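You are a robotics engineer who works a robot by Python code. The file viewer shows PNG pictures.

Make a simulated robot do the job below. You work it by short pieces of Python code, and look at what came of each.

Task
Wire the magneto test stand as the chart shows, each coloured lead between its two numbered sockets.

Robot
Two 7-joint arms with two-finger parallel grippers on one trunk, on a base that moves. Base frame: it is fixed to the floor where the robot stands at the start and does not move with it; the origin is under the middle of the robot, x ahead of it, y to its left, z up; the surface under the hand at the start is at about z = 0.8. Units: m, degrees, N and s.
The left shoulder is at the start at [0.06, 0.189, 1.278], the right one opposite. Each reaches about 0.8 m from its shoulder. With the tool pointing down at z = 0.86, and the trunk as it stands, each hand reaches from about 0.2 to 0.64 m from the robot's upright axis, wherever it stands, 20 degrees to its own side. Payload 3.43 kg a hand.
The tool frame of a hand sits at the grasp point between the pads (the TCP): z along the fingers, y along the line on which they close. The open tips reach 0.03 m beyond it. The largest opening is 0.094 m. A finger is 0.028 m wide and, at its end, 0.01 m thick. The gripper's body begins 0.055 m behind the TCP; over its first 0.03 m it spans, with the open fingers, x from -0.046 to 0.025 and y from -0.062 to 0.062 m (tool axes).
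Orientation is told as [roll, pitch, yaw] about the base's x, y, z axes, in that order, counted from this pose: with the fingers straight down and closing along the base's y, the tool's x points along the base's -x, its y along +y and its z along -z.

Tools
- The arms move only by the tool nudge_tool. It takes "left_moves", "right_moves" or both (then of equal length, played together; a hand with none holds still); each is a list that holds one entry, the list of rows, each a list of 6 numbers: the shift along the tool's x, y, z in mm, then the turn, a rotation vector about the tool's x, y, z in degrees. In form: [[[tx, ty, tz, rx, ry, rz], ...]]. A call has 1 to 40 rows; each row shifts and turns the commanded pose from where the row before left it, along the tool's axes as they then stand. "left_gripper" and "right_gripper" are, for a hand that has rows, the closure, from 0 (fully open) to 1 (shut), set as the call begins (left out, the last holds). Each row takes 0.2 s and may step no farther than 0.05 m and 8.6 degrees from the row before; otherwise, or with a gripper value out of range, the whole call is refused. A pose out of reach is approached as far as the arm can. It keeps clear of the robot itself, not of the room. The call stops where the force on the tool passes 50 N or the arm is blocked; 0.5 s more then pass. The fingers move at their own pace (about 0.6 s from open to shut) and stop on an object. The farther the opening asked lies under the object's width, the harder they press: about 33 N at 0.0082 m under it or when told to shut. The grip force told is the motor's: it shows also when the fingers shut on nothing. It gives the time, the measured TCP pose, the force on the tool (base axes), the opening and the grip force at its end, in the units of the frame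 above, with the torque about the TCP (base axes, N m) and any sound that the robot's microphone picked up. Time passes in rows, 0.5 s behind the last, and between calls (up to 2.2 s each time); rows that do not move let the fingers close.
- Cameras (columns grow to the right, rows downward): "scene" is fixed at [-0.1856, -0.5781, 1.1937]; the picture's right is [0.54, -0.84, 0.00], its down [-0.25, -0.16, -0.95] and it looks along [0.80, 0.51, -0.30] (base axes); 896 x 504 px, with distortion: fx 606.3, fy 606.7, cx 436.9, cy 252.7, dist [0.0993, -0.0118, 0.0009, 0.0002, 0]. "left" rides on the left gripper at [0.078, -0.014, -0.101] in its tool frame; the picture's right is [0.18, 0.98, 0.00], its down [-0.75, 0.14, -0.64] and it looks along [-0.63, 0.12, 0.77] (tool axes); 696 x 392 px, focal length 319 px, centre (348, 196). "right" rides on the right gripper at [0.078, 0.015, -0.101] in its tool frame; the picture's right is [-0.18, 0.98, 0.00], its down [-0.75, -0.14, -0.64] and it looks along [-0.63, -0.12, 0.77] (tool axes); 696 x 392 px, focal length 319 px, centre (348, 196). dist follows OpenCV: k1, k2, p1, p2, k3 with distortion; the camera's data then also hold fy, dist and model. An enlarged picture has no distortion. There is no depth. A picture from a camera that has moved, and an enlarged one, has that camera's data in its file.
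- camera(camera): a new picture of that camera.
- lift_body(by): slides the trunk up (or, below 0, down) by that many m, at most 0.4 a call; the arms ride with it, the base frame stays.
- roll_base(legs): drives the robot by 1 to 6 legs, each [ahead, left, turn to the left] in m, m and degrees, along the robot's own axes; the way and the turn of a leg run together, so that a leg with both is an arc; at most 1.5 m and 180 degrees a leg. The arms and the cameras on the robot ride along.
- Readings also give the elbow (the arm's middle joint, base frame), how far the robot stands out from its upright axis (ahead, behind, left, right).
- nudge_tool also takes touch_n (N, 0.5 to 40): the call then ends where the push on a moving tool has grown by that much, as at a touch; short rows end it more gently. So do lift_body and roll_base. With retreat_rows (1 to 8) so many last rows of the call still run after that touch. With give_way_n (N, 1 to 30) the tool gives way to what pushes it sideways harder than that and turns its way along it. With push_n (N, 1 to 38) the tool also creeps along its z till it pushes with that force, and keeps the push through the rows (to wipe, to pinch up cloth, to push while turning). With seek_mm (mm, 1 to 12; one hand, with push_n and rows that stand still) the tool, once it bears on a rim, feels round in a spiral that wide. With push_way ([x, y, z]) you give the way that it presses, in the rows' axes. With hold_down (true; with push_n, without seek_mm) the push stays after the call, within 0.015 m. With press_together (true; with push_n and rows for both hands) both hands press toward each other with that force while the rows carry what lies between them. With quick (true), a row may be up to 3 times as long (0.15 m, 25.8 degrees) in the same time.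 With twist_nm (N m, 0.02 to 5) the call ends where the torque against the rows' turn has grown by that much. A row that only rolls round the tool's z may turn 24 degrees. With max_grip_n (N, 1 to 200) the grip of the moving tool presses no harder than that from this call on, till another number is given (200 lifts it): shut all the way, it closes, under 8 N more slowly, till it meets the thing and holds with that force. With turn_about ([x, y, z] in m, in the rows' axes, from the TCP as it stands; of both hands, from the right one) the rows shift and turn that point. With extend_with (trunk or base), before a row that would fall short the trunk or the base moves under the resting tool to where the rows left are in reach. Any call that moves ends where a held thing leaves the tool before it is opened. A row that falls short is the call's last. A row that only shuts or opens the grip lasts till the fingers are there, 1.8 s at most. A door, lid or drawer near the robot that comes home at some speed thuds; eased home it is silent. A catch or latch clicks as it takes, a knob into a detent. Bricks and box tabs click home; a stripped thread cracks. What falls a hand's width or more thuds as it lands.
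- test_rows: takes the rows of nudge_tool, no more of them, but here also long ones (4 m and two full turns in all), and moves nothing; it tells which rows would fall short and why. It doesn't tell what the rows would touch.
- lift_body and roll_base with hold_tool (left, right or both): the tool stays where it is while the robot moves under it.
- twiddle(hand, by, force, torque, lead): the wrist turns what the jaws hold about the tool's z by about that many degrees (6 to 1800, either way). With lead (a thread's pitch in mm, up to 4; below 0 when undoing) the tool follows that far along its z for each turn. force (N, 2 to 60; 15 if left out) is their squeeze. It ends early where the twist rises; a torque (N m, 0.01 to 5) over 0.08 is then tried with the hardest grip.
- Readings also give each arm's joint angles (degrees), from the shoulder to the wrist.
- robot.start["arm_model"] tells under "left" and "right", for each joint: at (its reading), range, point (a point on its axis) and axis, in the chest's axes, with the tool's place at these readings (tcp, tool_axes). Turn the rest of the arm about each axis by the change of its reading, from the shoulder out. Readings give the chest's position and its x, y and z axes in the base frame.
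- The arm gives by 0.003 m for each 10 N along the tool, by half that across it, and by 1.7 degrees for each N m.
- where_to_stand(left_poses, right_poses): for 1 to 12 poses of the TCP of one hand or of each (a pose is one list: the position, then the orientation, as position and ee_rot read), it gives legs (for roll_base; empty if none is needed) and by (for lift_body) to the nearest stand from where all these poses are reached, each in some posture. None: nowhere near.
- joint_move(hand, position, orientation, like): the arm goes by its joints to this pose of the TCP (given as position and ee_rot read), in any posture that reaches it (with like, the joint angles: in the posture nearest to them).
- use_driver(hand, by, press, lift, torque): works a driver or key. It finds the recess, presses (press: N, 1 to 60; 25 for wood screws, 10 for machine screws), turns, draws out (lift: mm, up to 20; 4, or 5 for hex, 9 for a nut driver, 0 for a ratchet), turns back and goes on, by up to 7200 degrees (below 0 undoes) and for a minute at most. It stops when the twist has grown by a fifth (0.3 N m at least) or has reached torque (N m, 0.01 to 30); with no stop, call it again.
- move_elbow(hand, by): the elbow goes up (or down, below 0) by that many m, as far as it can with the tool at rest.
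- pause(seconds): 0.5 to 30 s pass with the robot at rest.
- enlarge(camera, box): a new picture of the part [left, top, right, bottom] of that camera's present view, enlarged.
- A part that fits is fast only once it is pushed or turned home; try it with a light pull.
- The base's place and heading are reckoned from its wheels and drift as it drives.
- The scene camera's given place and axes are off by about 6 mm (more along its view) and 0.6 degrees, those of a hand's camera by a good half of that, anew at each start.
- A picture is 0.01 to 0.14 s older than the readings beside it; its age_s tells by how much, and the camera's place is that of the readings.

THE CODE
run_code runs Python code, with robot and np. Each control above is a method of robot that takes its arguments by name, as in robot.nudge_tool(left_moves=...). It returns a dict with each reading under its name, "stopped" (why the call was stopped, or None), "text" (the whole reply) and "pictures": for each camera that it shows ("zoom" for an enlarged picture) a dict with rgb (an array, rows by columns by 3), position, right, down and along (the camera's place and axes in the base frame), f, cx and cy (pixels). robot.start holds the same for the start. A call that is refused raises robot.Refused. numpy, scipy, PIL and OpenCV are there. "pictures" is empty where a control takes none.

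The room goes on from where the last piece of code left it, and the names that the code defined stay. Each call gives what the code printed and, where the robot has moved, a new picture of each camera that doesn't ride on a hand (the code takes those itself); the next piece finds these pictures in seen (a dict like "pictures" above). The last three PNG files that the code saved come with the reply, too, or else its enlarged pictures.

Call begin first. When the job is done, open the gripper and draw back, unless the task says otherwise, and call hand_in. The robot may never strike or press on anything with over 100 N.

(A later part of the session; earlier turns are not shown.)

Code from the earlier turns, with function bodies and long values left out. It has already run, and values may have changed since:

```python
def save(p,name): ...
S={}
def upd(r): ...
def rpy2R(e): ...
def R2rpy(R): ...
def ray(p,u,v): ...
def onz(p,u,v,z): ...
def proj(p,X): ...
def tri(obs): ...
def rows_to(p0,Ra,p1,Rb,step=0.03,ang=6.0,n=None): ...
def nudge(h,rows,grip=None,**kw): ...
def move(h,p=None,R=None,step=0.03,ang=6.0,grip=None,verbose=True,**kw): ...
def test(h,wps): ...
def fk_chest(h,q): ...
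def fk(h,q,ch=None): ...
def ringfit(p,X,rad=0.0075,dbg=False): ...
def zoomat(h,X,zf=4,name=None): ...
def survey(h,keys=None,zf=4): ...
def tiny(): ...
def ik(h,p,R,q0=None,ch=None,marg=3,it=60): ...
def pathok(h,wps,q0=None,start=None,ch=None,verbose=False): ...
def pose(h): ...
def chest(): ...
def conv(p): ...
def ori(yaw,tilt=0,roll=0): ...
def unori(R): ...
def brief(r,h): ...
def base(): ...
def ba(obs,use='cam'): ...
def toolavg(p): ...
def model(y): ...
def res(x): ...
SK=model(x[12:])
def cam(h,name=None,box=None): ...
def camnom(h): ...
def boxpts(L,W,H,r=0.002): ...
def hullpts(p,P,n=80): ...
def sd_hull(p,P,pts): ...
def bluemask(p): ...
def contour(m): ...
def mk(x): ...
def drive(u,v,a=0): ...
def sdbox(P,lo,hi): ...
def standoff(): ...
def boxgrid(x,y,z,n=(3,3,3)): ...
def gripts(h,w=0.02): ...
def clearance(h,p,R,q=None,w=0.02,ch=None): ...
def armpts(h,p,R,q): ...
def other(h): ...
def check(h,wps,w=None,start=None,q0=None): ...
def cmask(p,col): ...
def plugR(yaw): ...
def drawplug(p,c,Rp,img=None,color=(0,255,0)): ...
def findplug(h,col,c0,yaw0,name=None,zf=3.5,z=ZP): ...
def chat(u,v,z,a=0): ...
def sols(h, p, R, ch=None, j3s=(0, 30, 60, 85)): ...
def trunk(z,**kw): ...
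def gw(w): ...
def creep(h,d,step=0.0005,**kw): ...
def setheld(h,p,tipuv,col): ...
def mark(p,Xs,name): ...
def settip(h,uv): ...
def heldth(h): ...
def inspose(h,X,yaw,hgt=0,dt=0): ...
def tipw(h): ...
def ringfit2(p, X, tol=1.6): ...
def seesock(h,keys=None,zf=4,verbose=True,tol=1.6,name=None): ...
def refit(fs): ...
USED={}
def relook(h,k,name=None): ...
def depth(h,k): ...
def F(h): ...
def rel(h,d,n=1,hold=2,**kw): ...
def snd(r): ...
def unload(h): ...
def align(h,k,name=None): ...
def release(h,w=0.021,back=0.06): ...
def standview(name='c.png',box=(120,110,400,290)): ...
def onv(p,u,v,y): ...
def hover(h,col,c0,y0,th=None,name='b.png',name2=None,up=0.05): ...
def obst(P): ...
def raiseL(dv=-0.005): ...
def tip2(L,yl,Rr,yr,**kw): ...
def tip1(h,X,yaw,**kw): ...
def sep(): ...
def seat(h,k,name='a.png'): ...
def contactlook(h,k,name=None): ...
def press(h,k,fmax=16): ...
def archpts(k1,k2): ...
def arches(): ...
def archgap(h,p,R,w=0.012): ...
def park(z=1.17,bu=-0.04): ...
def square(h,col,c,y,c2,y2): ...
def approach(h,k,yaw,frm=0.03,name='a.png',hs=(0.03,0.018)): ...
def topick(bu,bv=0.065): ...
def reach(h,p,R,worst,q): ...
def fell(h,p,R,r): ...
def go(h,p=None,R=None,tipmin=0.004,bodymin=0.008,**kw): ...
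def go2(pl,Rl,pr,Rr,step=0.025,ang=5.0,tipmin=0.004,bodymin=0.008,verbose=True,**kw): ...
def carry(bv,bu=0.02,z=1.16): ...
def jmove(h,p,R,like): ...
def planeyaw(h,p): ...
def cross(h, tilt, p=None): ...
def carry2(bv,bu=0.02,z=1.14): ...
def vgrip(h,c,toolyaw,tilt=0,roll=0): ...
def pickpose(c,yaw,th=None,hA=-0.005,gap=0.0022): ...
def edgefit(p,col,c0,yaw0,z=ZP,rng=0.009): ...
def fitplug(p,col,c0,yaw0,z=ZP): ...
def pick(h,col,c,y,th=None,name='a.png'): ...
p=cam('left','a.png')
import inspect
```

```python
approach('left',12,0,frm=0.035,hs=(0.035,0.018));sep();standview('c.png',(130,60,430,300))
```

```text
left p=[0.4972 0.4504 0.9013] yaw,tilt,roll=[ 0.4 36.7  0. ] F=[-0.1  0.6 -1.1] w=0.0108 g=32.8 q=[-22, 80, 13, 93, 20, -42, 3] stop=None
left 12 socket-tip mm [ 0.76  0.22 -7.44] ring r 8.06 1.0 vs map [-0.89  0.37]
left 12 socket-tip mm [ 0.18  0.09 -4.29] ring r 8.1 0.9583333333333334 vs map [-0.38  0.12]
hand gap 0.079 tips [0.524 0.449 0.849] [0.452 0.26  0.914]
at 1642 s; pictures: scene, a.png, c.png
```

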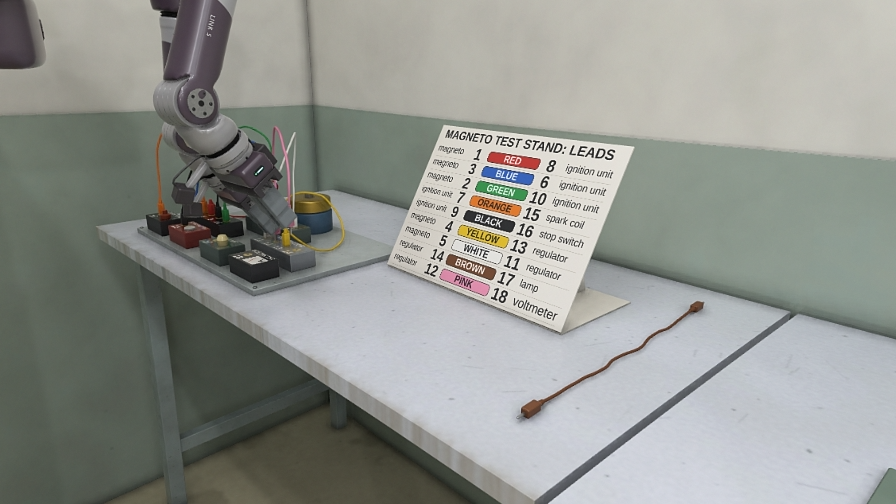

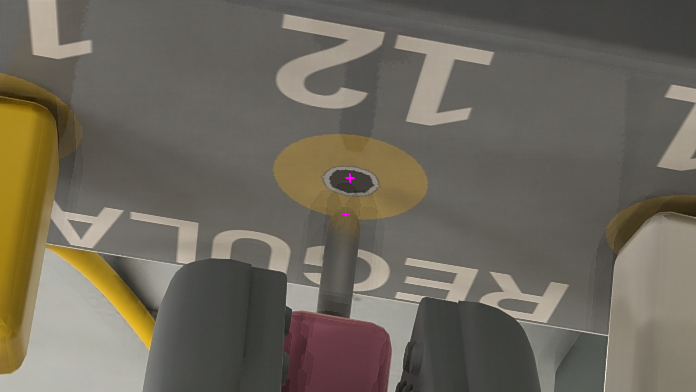

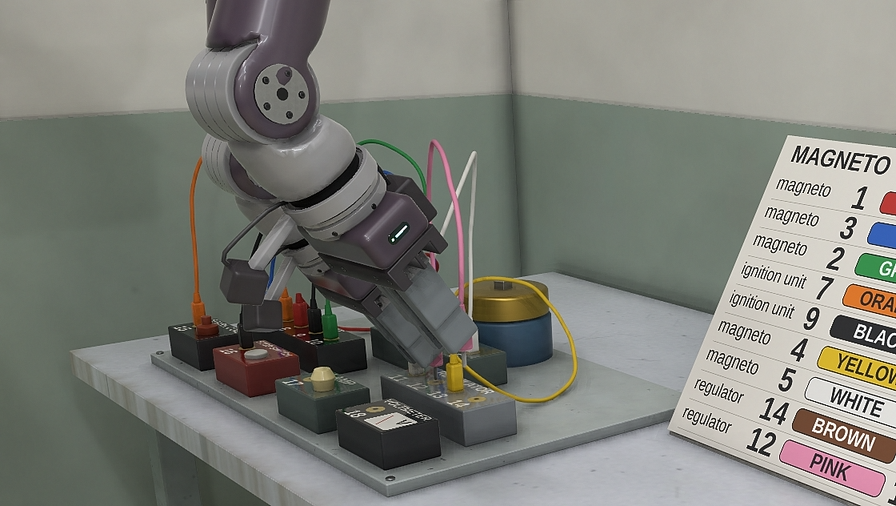

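```python
ok=seat('left',12);print(ok)
```

```text
-1.9:(-1,-0,-0) -2.0:(-0,-0,-0) -1.0:(0,-0,-0) -1.0:(-0,-0,-1) 1.5:(1,2,1) 3.2:(-0,-1,1) 3.7:(1,1,2) 3.4:(1,-1,2) 4.9:(-0,-1,2) 5.2:(1,-1,2) 6.5:(0,-1,4) 7.8:(-2,1,6) 8.0:(-2,0,8) 8.7:(-0,2,9) 9.0:(-2,1,10) 11.4:(-0,1,8) 12.0:(0,1,8)['heard: snap'] 11.9:(-1,1,10) 12.0:(-0,1,11) 12.0:(-1,2,10) 12.1:(-1,-0,13) 12.0:(-3,1,16)
left 12 seated snap True tip-map [  0.9   1.1 -12. ]
unloaded [2.2 0.5 2.4]
True
at 1659 s; pictures: scene, a.png
```

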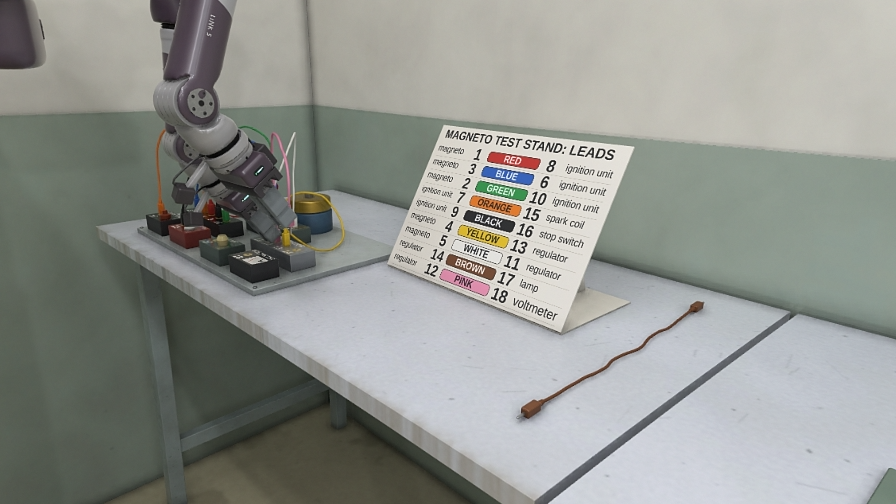

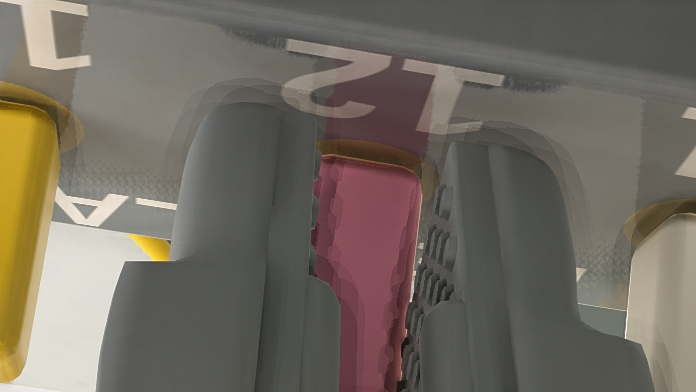

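```python
release('left',0.018,0.06)
cam('left','a.png');print(pose('left')[0]);standview('c.png',(130,60,430,300))
```

```text
left p=[0.4974 0.4496 0.8801] yaw,tilt,roll=[ 0.2 36.1  0.1] F=[ 0.4 -0.2 -0.5] w=0.0181 g=0.0 q=[-22, 84, 13, 88, 20, -41, 3] stop=None
left p=[0.4613 0.451  0.9288] yaw,tilt,roll=[ 0.2 36.1  0.1] F=[-0.4 -0.2  0.5] w=0.0181 g=0.1 q=[-24, 73, 18, 101, 20, -47, 7] stop=None []
[0.4613 0.451  0.9288]
at 1663 s; pictures: scene, a.png, c.png
```

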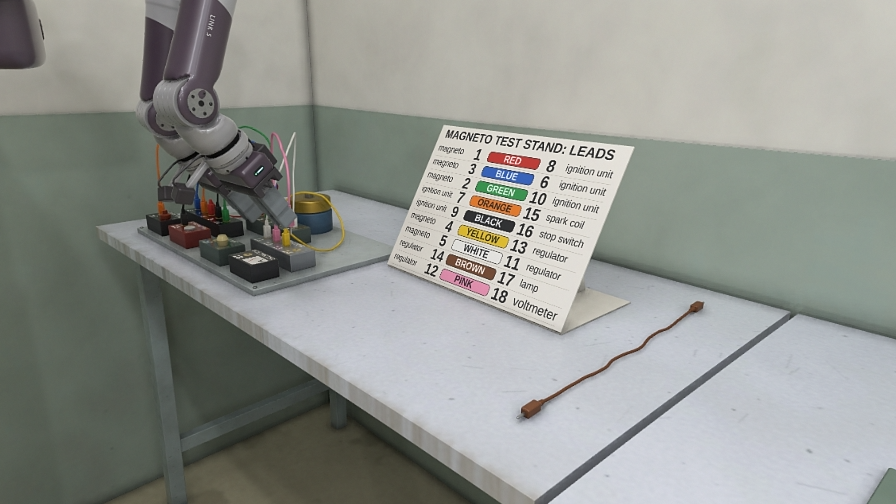

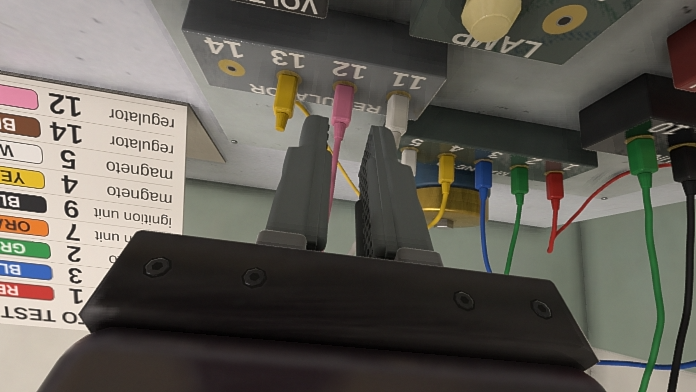

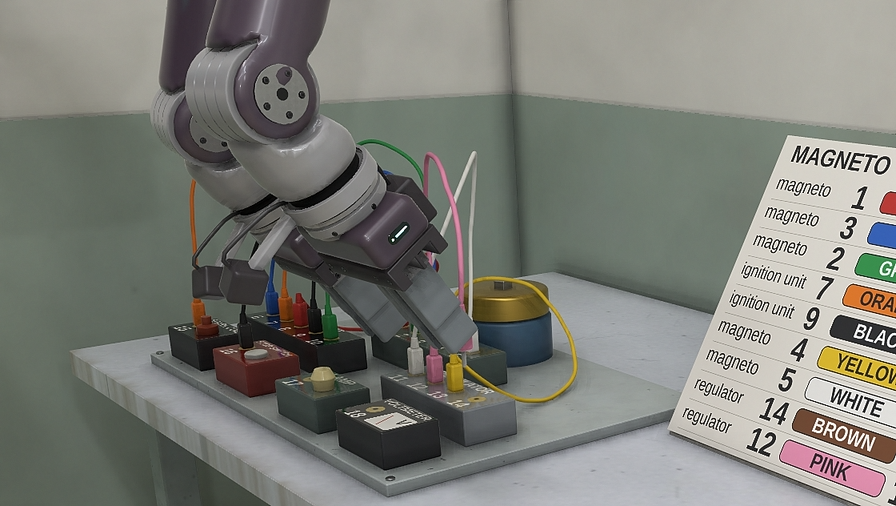

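```python
go('left',[0.42,0.46,0.99],verbose=False);go('left',[0.42,0.50,1.05],verbose=False);go('left',[0.42,0.52,1.16],verbose=False);go('left',[0.43,0.65,1.17])
tip1('right',[0.42,0.36,0.05],-3);upd(robot.pause(seconds=0.5))
refit([seesock('right',[18,14,17])])
cam('right','a.png');standview('c.png',(130,60,430,300))
```

```text
left p=[0.4287 0.6476 1.1697] yaw,tilt,roll=[ 0.  36.1 -0.1] F=[0.4 0.7 0.3] w=0.0181 g=0.1 q=[19, 22, 14, 138, -22, -31, 4] stop=None
right p=[0.3945 0.3582 0.9454] yaw,tilt,roll=[-2.6 36.  -0.2] F=[-0.5  0.6  0.5] w=0.0108 g=33.0 q=[-41, 68, 21, 107, 32, -50, 15] stop=None
right {14: ([1.1, -0.6], 7.96, 1.0), 18: ([0.7, -1.6], 8.26, 1.0)}
stand offset [-4.4 -0.3] rot 0.57 rms [0.22 0.53]
at 1671 s; pictures: scene, a.png, c.png
```

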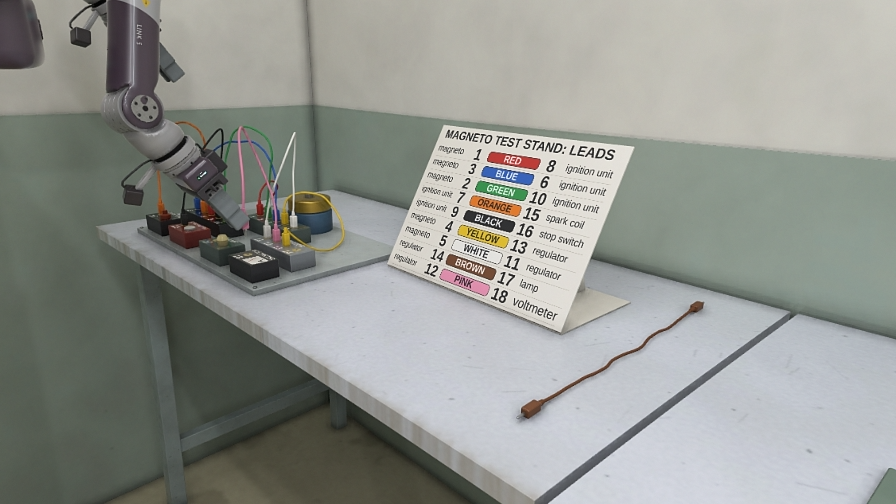

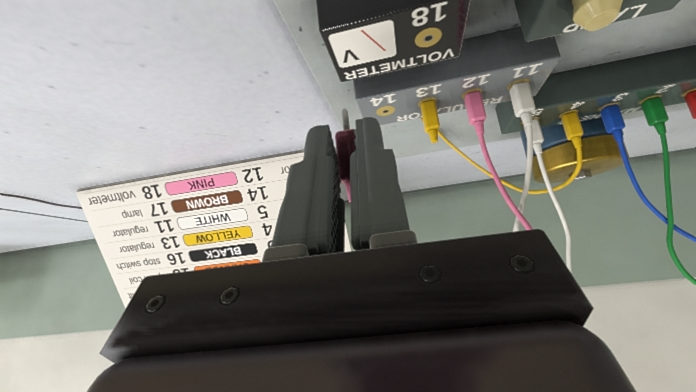

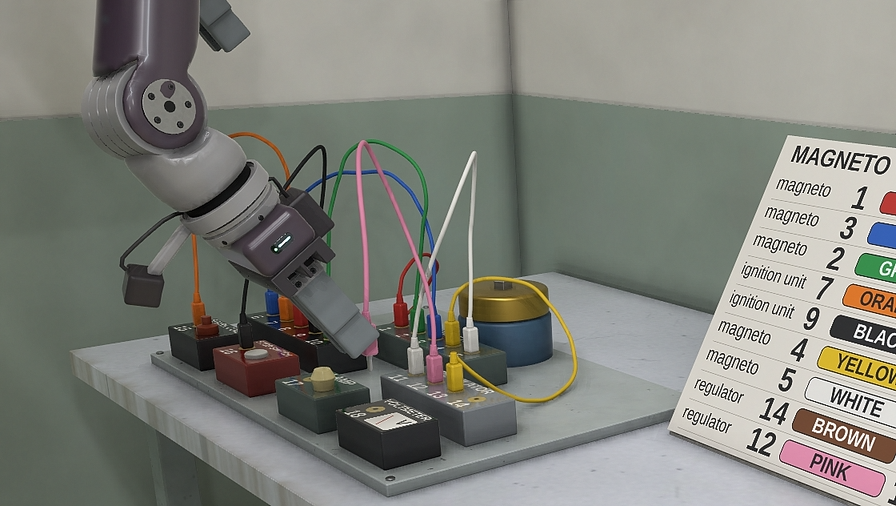

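```python
approach('right',18,-3,frm=0.02,hs=(0.032,0.018));standview('c.png',(130,60,430,300))
```

```text
right p=[0.42   0.411  0.9024] yaw,tilt,roll=[-2.9 36.1 -0.2] F=[-0.   0.1 -1.3] w=0.0108 g=33.0 q=[-46, 79, 15, 92, 43, -41, 7] stop=None
right 18 socket-tip mm [-1.04 -1.16 -8.38] ring r 8.29 1.0 vs map [-1.18 -0.96]
right 18 socket-tip mm [-0.53 -0.16 -3.96] ring r 8.23 0.9583333333333334 vs map [-0.58  0.01]
at 1678 s; pictures: scene, a.png, c.png
```

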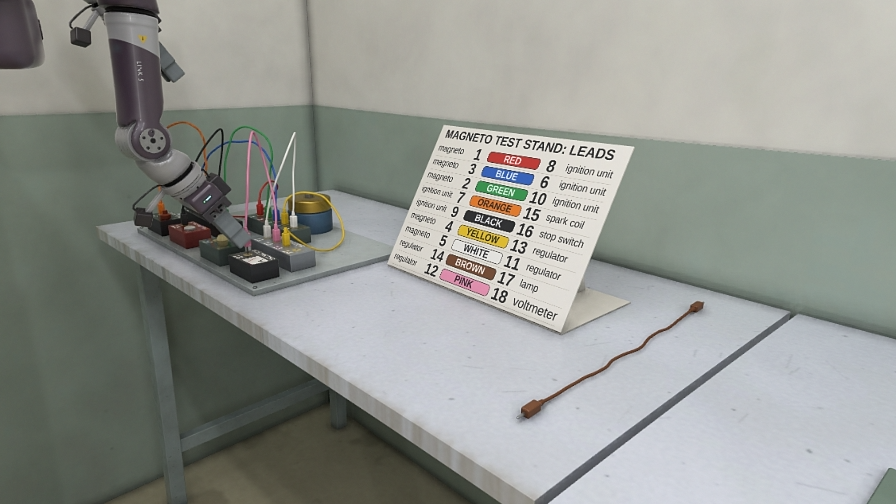

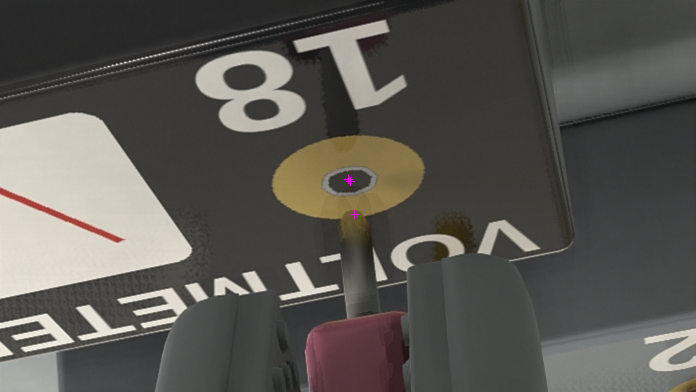

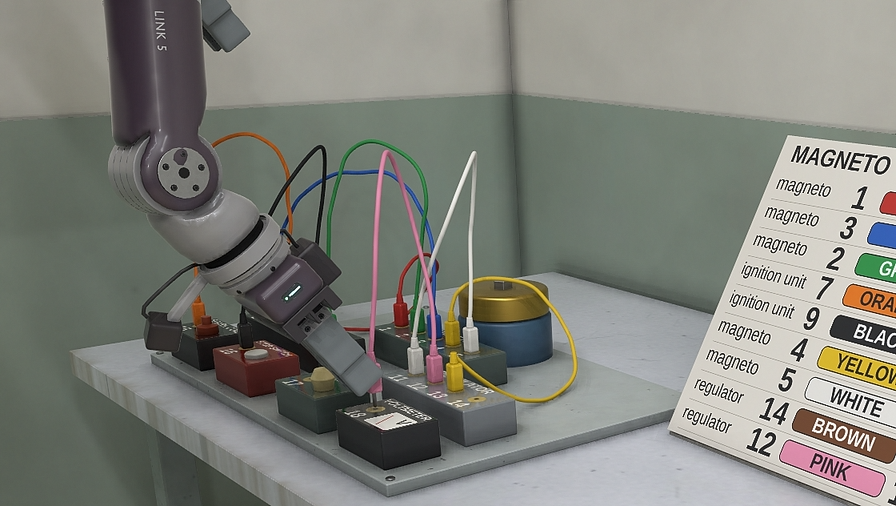

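```python
ok=seat('right',18);print(ok)
```

```text
-1.5:(0,1,0) -1.2:(0,1,-0) 1.5:(-1,0,-1) 1.5:(-0,0,-0) 2.8:(-1,0,0) 3.3:(-0,-1,2) 2.5:(-0,-1,3) 2.5:(-1,-1,2) 4.8:(0,-1,4) 5.1:(-1,0,2) 8.3:(-0,-0,4) 8.7:(-0,-2,5) 8.3:(-1,-1,7) 8.7:(1,-0,7) 9.4:(-0,-1,8) 11.5:(-1,-2,7) 11.7:(0,-1,8) 13.3:(0,-1,7)['heard: snap'] 12.7:(-1,-2,9) 12.7:(-1,-1,11) 12.6:(-1,-1,14) 12.7:(-2,-1,16) 12.6:(-1,-1,20)
right 18 seated snap True tip-map [ -0.   -0.7 -12.6]
unloaded [0.7 1.  2. ]
True
at 1697 s; pictures: scene, a.png
```

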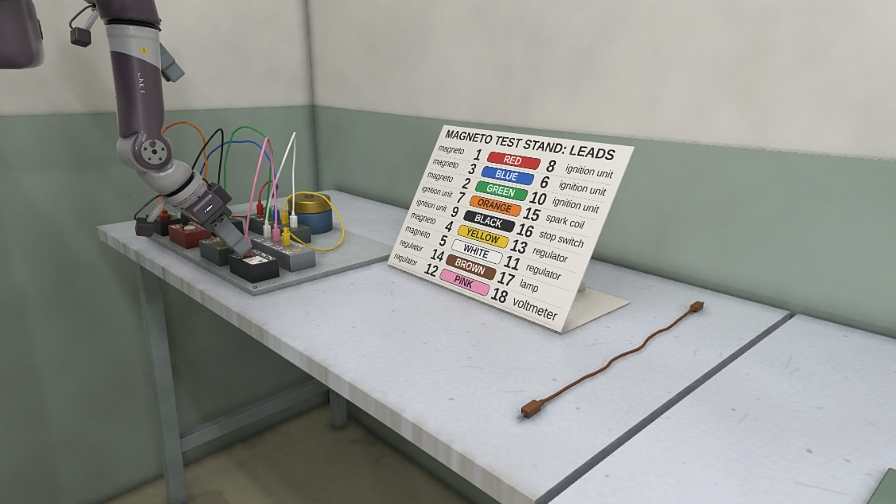

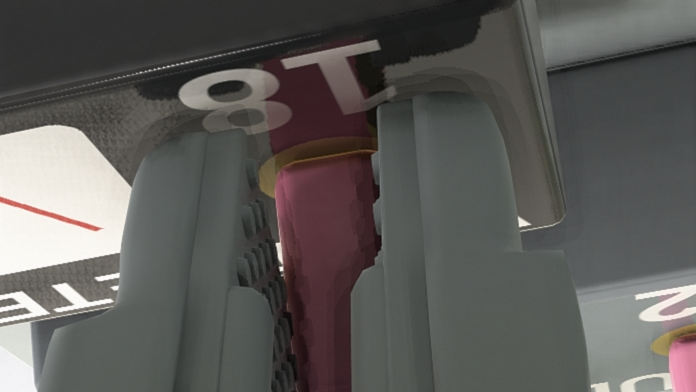

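```python
release('right',0.022,0.06)
cam('right','a.png')
p_,R_=pose('right');go('right',[p_[0]-0.02,p_[1]-0.03,p_[2]+0.03],verbose=False)
go('right',[0.385,0.27,1.03],ori(0,36));standview('c.png',(130,60,430,300))
```

```text
right p=[0.4189 0.4106 0.8802] yaw,tilt,roll=[-2.9 36.2  0. ] F=[ 0.4 -0.7 -1.3] w=0.0219 g=0.0 q=[-45, 83, 15, 88, 42, -41, 8] stop=None
right p=[0.3826 0.4117 0.9281] yaw,tilt,roll=[-2.8 36.2  0. ] F=[-1.7  0.3  0.3] w=0.0219 g=0.0 q=[-51, 72, 19, 100, 44, -44, 13] stop=None []
right p=[0.3842 0.2703 1.0314] yaw,tilt,roll=[ 0.1 35.7  0. ] F=[-0.1  0.3  0.2] w=0.0219 g=0.1 q=[-22, 50, 27, 127, 15, -60, 11] stop=None
at 1703 s; pictures: scene, a.png, c.png
```

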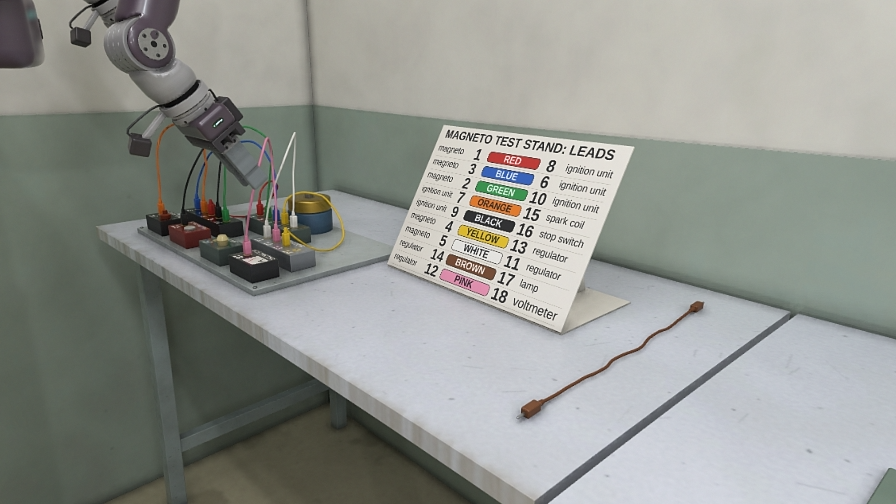

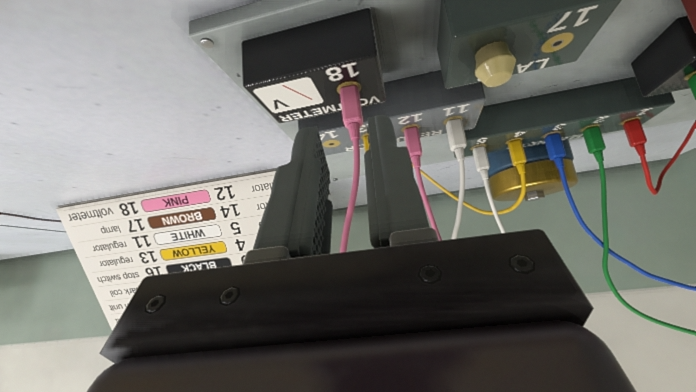

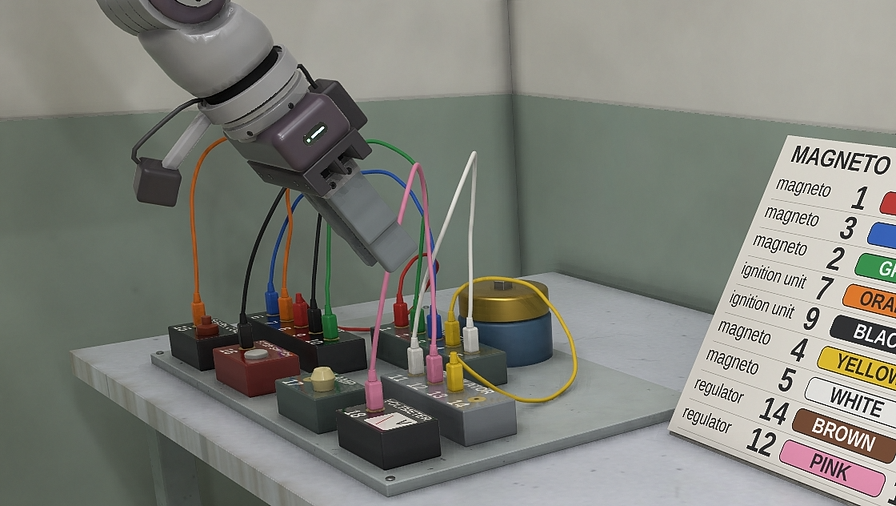

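```python
park();drive(0.10,0.055)
b=base();go2([b[0]+0.28,b[1]+0.24,1.17],ori(0,0),[b[0]+0.33,-0.20,1.10],ori(0,0))
trunk(1.28)
go('right',[0.474,-0.233,0.92],ori(0,0),grip=gw(0.036));upd(robot.pause(seconds=0.5))
cam('right','a.png')
c,y=findplug('right','brown',[0.474,-0.233],180,'b.png',zf=2.5)
```

```text
base [-0.0425  0.3787  0.2   ] None
left p=[0.2668 0.5787 1.17  ] yaw,tilt,roll=[-0.1 -0.  -0.2] F=[ 0.6 -0.   0.8] w=0.0181 g=0.1 q=[2, 18, 10, 139, 1, 13, -3] stop=None
right p=[0.266  0.1798 1.1703] yaw,tilt,roll=[0.1 0.1 0.1] F=[ 0.1  0.5 -0.2] w=0.0219 g=0.1 q=[3, 19, 8, 140, 1, 13, -4] stop=None
base [0.0978 0.056  0.4   ] None
left p=[0.3791 0.2994 1.1678] yaw,tilt,roll=[-0.1  0.2  0.1] F=[-0.2 -0.6 -0.9] w=0.0181 g=0.0 q=[14, 13, 11, 144, 0, 13, -15] stop=None
right p=[ 0.4298 -0.1991  1.0993] yaw,tilt,roll=[ 0.1 -0.   0.2] F=[ 0.1 -1.8  0.5] w=0.0219 g=0.0 q=[14, 32, 11, 132, 1, 5, -15] stop=None
chest z 1.2791 None
right p=[ 0.4736 -0.233   0.9199] yaw,tilt,roll=[ 0.1 -0.1  0.1] F=[0.4 0.4 1.1] w=0.0358 g=0.0 q=[18, 55, 14, 110, -2, 1, -16] stop=None
brown plug c=[ 0.4768 -0.2282  0.805 ] yaw=182.2 rms=0.22mm n=61mm
at 1723 s; pictures: scene, a.png, b.png
```

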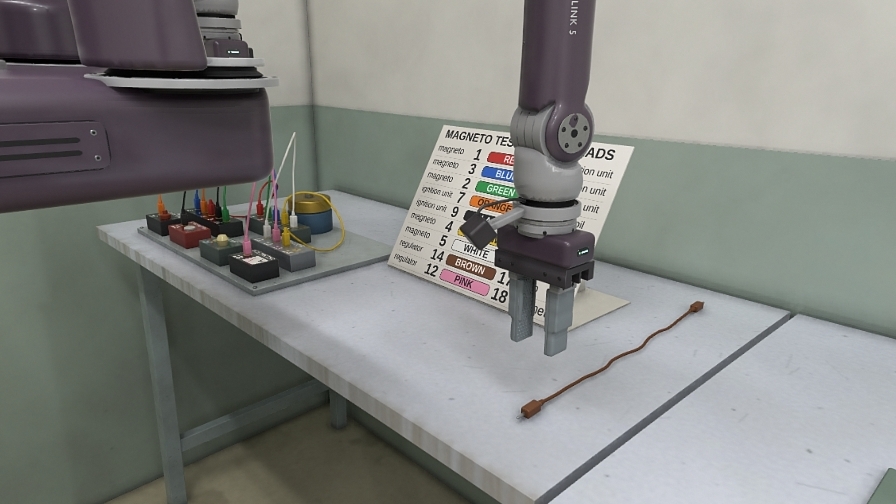

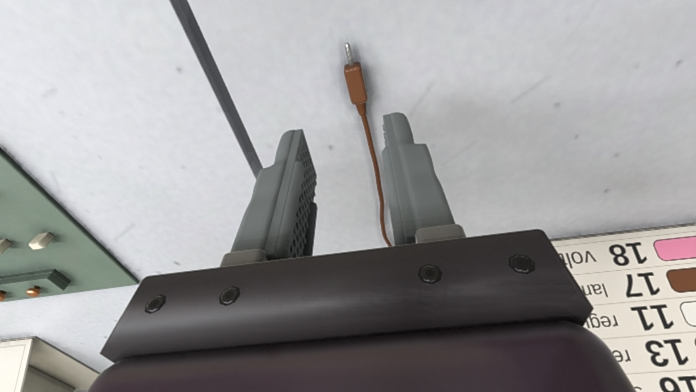

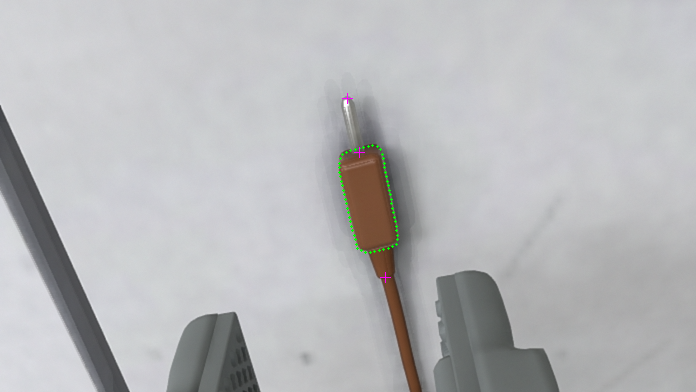

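```python
zg=vgrip('right',c,y-180)
go('right',[0.465,-0.232,0.90],tipmin=-1,step=0.012,verbose=False)
go('right',[0.43,-0.235,1.00],step=0.015,verbose=False)
trunk(1.38)
go('right',[0.41,-0.235,1.15],step=0.015);upd(robot.pause(seconds=0.7))
```

```text
right p=[ 0.4767 -0.2284  0.8304] yaw,tilt,roll=[ 2.2 -0.5  0.3] F=[0.4 0.1 0. ] w=0.0358 g=0.1 q=[17, 72, 14, 98, 0, -3, -19] stop=None
right p=[ 0.4778 -0.2287  0.8307] yaw,tilt,roll=[ 2.2 -0.3  0.4] F=[ 0.6  0.2 -0.8] w=0.0107 g=33.2 q=[17, 72, 13, 98, -5, -3, -14] stop=None
chest z 1.3796 None
right p=[ 0.4101 -0.2342  1.1502] yaw,tilt,roll=[ 2.2 -0.2  0.2] F=[0.7 0.1 0.9] w=0.0107 g=33.1 q=[22, 37, -5, 143, 0, 5, -25] stop=None
at 1739 s; pictures: scene
```

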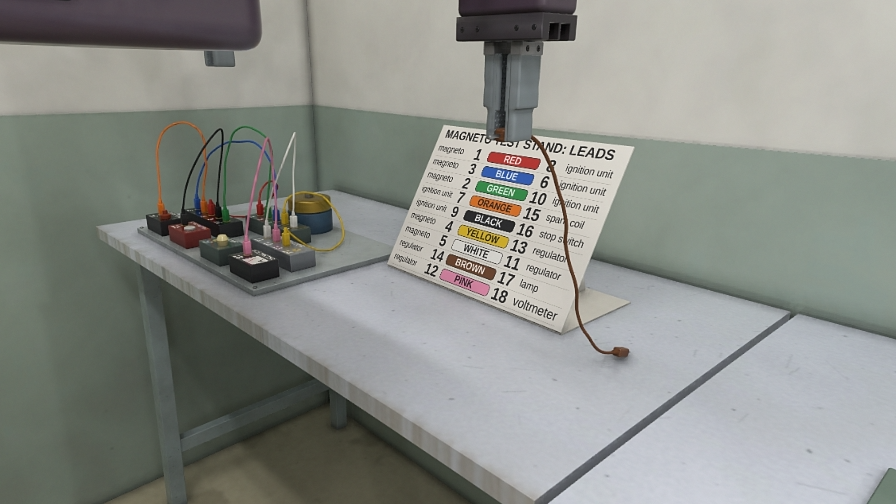

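```python
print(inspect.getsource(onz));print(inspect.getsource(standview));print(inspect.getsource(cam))
p=cam('scene');print(onz(p,(621,352),0.805))
go('right',[0.40,-0.235,1.205],step=0.008);upd(robot.pause(seconds=0.7))
```

```text
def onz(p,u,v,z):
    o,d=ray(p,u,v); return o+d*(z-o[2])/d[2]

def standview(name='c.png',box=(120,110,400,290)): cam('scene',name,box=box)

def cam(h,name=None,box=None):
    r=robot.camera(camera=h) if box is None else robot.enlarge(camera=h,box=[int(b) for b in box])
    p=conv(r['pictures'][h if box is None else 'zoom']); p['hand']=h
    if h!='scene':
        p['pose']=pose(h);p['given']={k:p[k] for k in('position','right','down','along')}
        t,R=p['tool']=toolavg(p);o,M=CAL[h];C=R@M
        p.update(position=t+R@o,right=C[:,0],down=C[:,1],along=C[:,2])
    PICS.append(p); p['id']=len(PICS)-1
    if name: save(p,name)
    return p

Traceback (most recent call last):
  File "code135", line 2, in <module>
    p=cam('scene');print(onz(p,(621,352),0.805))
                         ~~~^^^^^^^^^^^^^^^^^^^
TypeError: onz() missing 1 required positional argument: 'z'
at 1739 s; pictures: none, as the robot has not moved
```

```python
p=cam('scene');print(onz(p,621,352,0.805))
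go('right',[0.40,-0.235,1.205],step=0.008);upd(robot.pause(seconds=0.7))
cam('scene','c.png',box=(440,180,740,420))
```

```text
[ 0.6799 -0.2123  0.805 ]
right p=[ 0.4003 -0.2334  1.2041] yaw,tilt,roll=[ 2.2 -0.2  0.2] F=[ 0.1 -0.4 -0.6] w=0.0107 g=33.0 q=[23, 26, -8, 146, 0, 16, -25] stop=None
at 1742 s; pictures: scene, c.png
```

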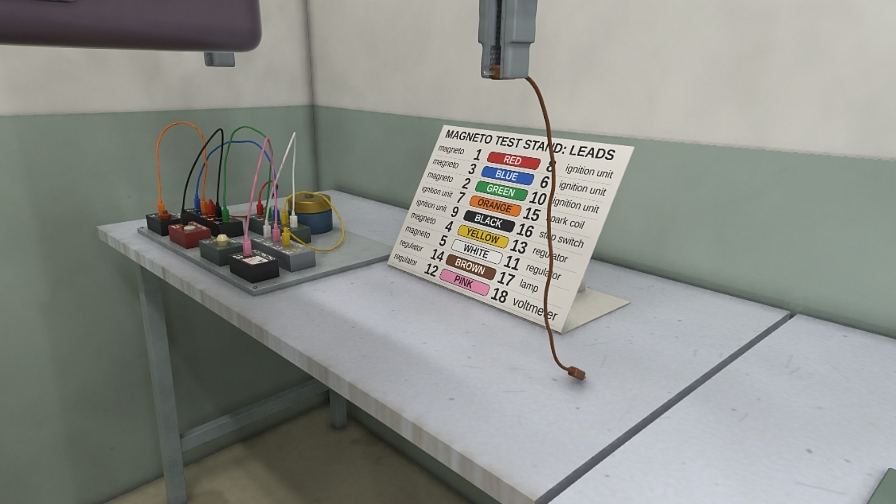

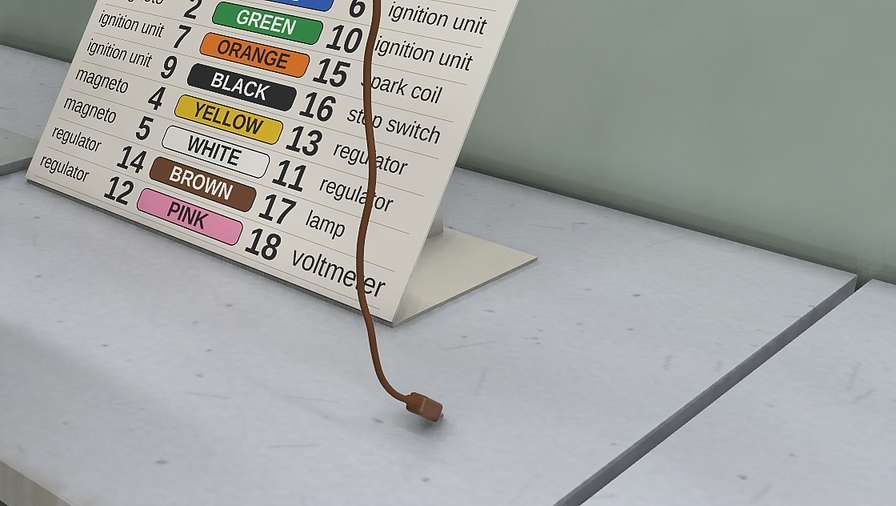

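```python
p=cam('scene');print(onz(p,577,375,0.81))
go('right',[0.40,-0.235,1.197],step=0.008,verbose=False)
drive(0.035,base()[1]);upd(robot.pause(seconds=0.5));cam('scene','a.png',box=(400,200,700,440))
b=base()
go('right',[0.36,-0.15,1.195],ori(-30,0),step=0.012,ang=4,verbose=False)
go('right',[0.42,-0.06,1.19],ori(-60,0),step=0.012,ang=4);upd(robot.pause(seconds=0.5))
cam('scene','b.png',box=(400,200,700,440))
```

```text
[ 0.572  -0.2148  0.81  ]
base [0.034  0.0561 0.4   ] None
right p=[ 0.4198 -0.0613  1.1896] yaw,tilt,roll=[-59.8   0.    0.2] F=[ 0.4  1.5 -0.3] w=0.0107 g=32.6 q=[-12, 34, -6, 130, 0, 22, 72] stop=None
at 1754 s; pictures: scene, a.png, b.png
```

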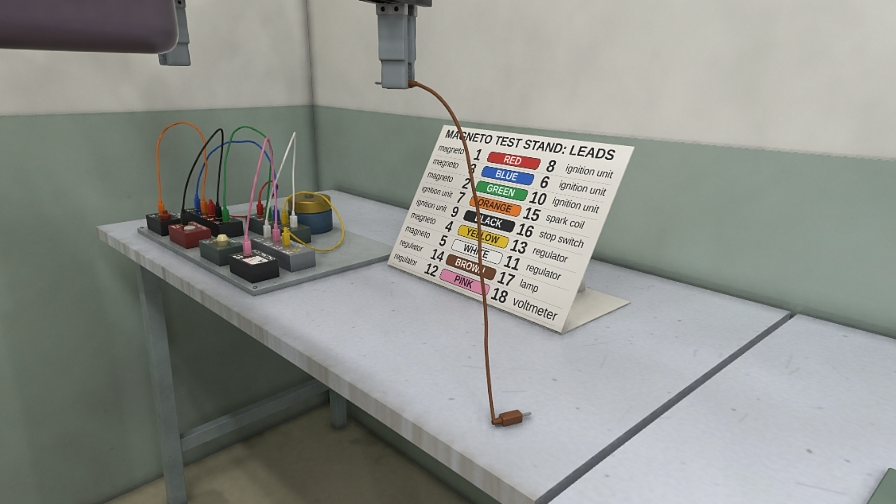

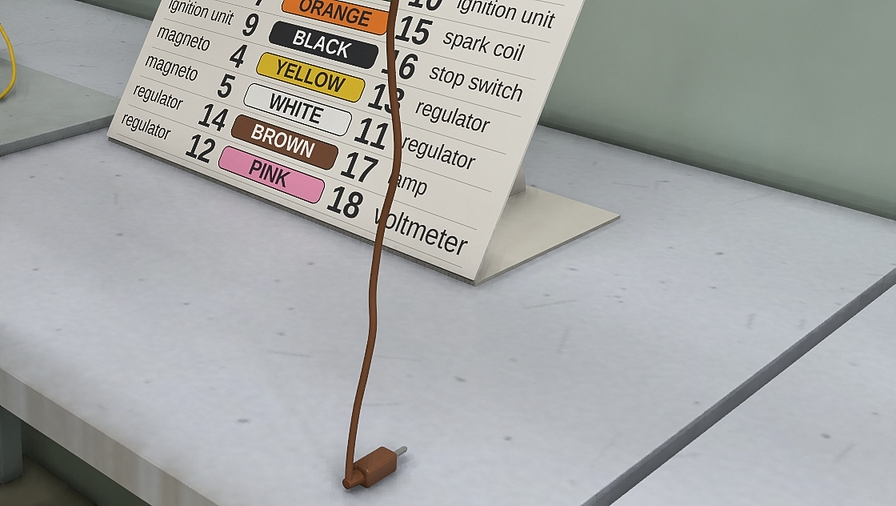

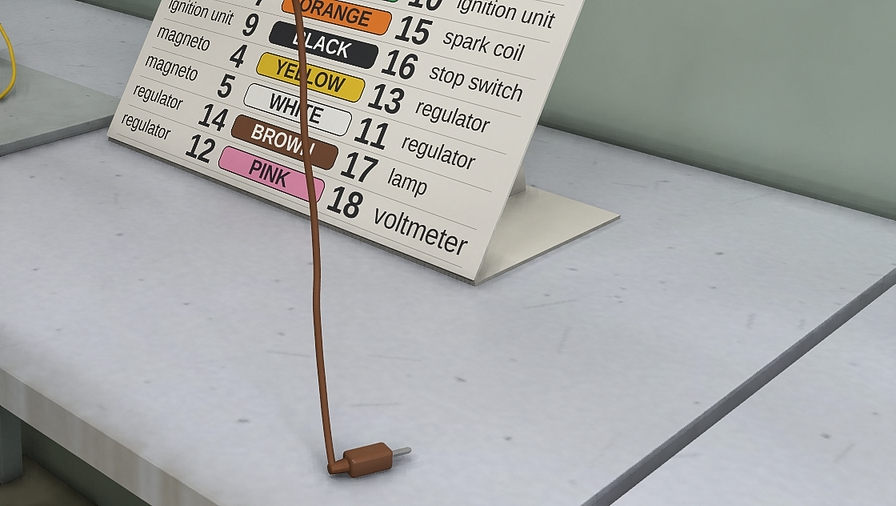

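```python
go('right',[0.41,-0.05,1.15],ori(-85,0),step=0.012,ang=4,verbose=False)
drive(0.10,0.15)
trunk(1.30)
go('right',[0.48,0.12,1.02],ori(-90,0),step=0.012,ang=4)
drive(0.10,0.21)
go('right',[0.48,0.20,0.90],ori(-90,0),step=0.012,ang=4);upd(robot.pause(seconds=0.5))
cam('scene','b.png',box=(260,200,660,460))
```

```text
base [0.1036 0.152  0.3   ] None
chest z 1.2986 None
right p=[0.4815 0.1211 1.0179] yaw,tilt,roll=[-89.6  -0.    0.1] F=[-0.  -0.2 -0.8] w=0.0107 g=33.0 q=[-26, 49, 0, 119, 0, 12, 117] stop=None
base [0.0992 0.2039 0.4   ] None
right p=[0.4809 0.2008 0.8996] yaw,tilt,roll=[-90.3   0.2  -0.1] F=[0.  0.6 0.1] w=0.0107 g=33.2 q=[-29, 68, 4, 103, -1, 5, 121] stop=None
at 1767 s; pictures: scene, b.png
```

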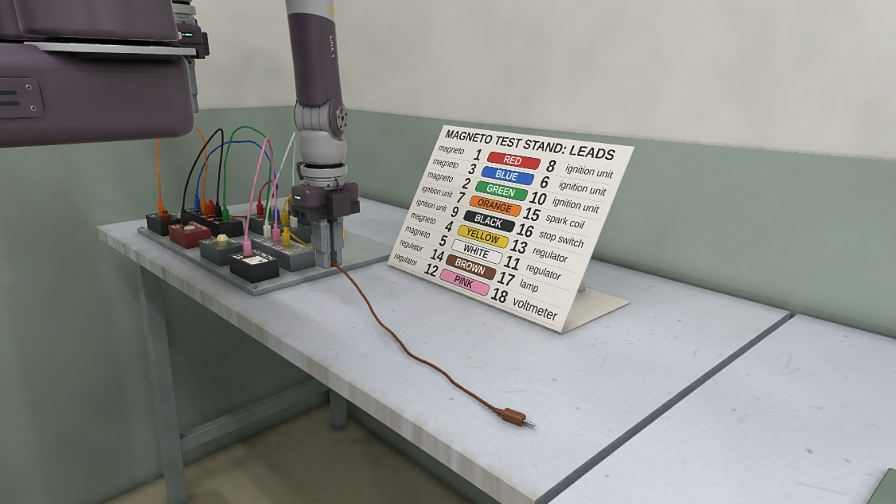

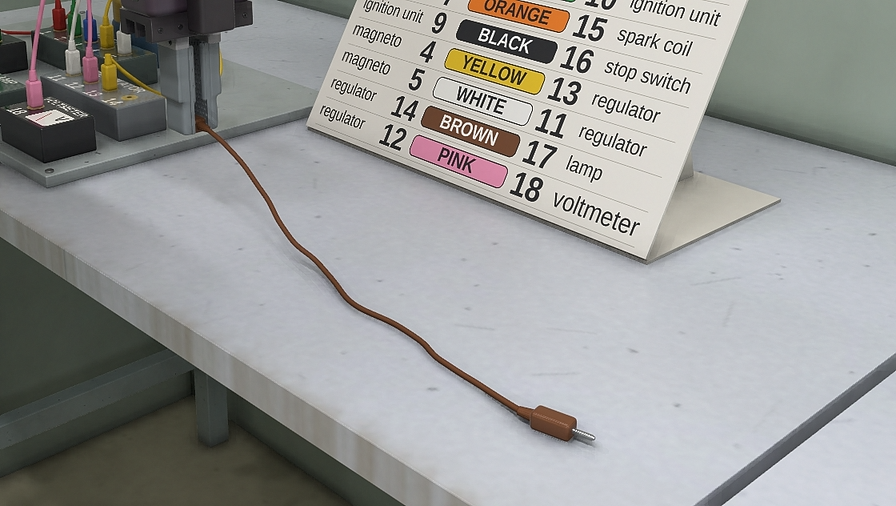

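```python
go('right',[0.48,0.225,0.85],ori(-90,0),step=0.008,tipmin=0,verbose=False)
go('right',[0.48,0.262,0.838],step=0.006,tipmin=0,verbose=False)
go('right',[0.48,0.262,zg+0.001],step=0.002,tipmin=-0.005,touch_n=5)
nudge(h:='right',[[0]*6],grip=gw(0.036));upd(robot.pause(seconds=0.5))
go('right',[0.48,0.25,0.92],tipmin=-1)
cl,yl_=findplug('right','brown',[0.48,0.262],90,'a.png',zf=2.5)
p=cam('scene','b.png',box=(260,200,660,460))
```

```text
right p=[0.4804 0.2629 0.8318] yaw,tilt,roll=[-89.7  -0.1   0.2] F=[ 0.8  0.  -0.1] w=0.0107 g=32.9 q=[-37, 83, 2, 85, 0, 10, 127] stop=None
right p=[0.4803 0.249  0.9209] yaw,tilt,roll=[-89.7   0.    0.2] F=[ 0.1 -0.5  0.2] w=0.0356 g=0.0 q=[-36, 66, 4, 99, 0, 11, 126] stop=None
brown plug c=[0.4806 0.2614 0.805 ] yaw=89.3 rms=0.26mm n=61mm
at 1774 s; pictures: scene, a.png, b.png
```

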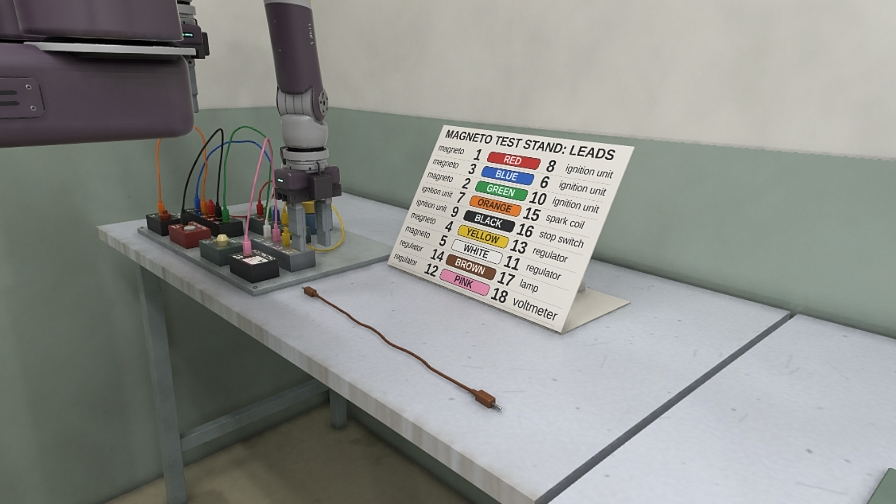

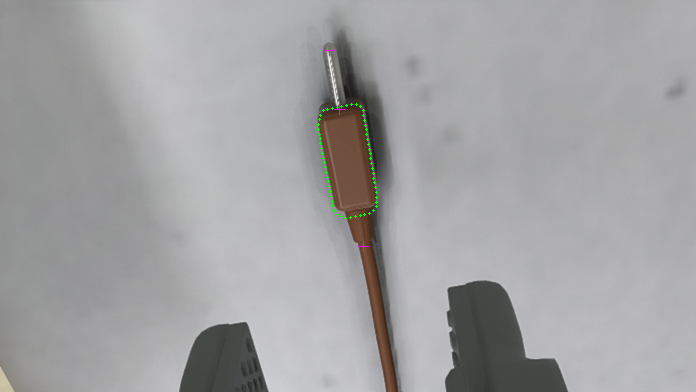

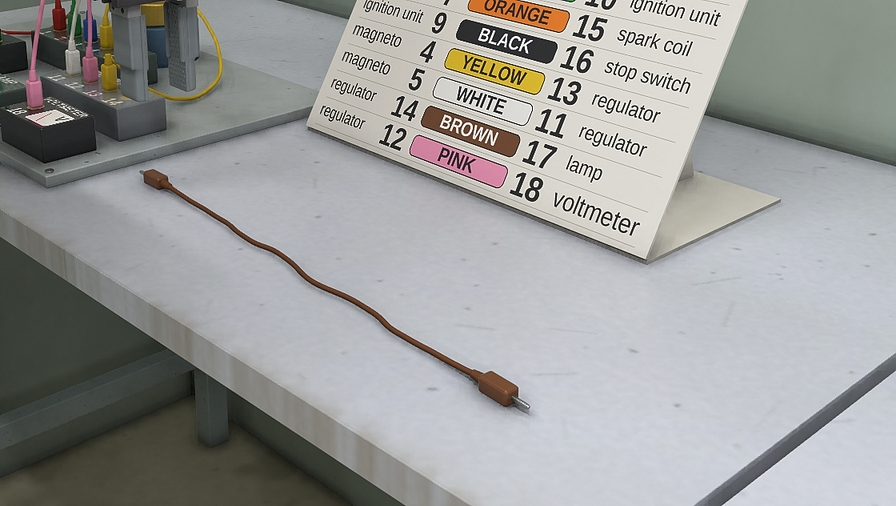

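```python
p=cam('scene');cr=onz(p,484,398,0.805);print(cr,onz(p,311,292,0.805))
go('right',[0.45,0.15,1.0],ori(-60,0),verbose=False)
b=base();go('right',[b[0]+0.31,b[1]-0.2,1.10],ori(0,0))
drive(0.11,0.065)
b=base();go2([b[0]+0.30,b[1]+0.2,1.13],ori(0,0),[b[0]+0.29,b[1]-0.24,1.13],ori(0,0))
trunk(1.21);drive(0.185,0.06)
print(pose('left')[0],pose('right')[0],S['left_joint angles'],S['right_joint angles'])
```

```text
[ 0.4497 -0.1675  0.805 ] [0.4842 0.2804 0.805 ]
right p=[0.4077 0.0039 1.1006] yaw,tilt,roll=[ 0.1 -0.1  0. ] F=[-0.7 -0.6  0.2] w=0.0356 g=0.0 q=[4, 19, 13, 138, 0, 11, -4] stop=None
base [0.1087 0.0683 0.    ] None
left p=[0.4082 0.2693 1.1313] yaw,tilt,roll=[-0.1  0.1 -0.1] F=[-0.4 -0.  -1. ] w=0.0181 g=0.0 q=[3, 17, 1, 146, 0, 16, -3] stop=None
right p=[ 0.3977 -0.1727  1.1292] yaw,tilt,roll=[-0.  -0.2  0.1] F=[0.5 0.8 0.6] w=0.0356 g=0.0 q=[13, 11, 11, 141, 0, 17, -13] stop=None
chest z 1.2143 None
base [0.1862 0.0618 0.    ] None
[0.484  0.2616 1.0472] [ 0.4741 -0.1802  1.0457] [2.8, 17.3, 1.4, 145.8, 0.3, 15.3, -3.3] [12.9, 11.2, 11.8, 141.1, 0.2, 15.8, -13.0]
at 1787 s; pictures: scene
```

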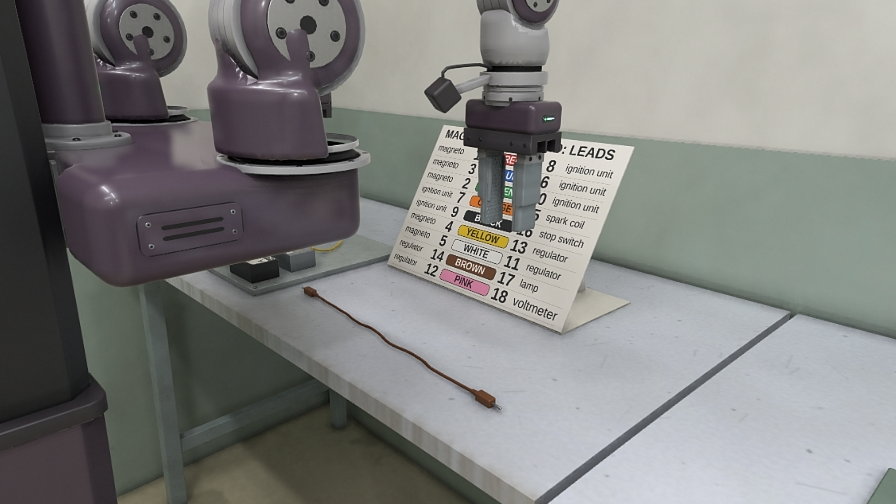

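```python
go('right',[0.47,-0.26,1.03],ori(0,0),verbose=False)
go('left',[0.49,0.24,0.95],ori(-75,0),verbose=False)
c,y=hover('left','brown',[0.482,0.263],89.5,name2='c.png');sep()
```

```text
left p=[0.4817 0.2404 0.8789] yaw,tilt,roll=[-90.7 -54.3   0.1] F=[ 0.8 -0.5  0.5] w=0.036 g=0.0 q=[-37, 60, 21, 109, -61, 49, 10] stop=None
brown plug c=[0.4795 0.2625 0.805 ] yaw=89.6 rms=0.15mm n=65mm
hand gap 0.205 tips
at 1797 s; pictures: scene, c.png, b.png
```

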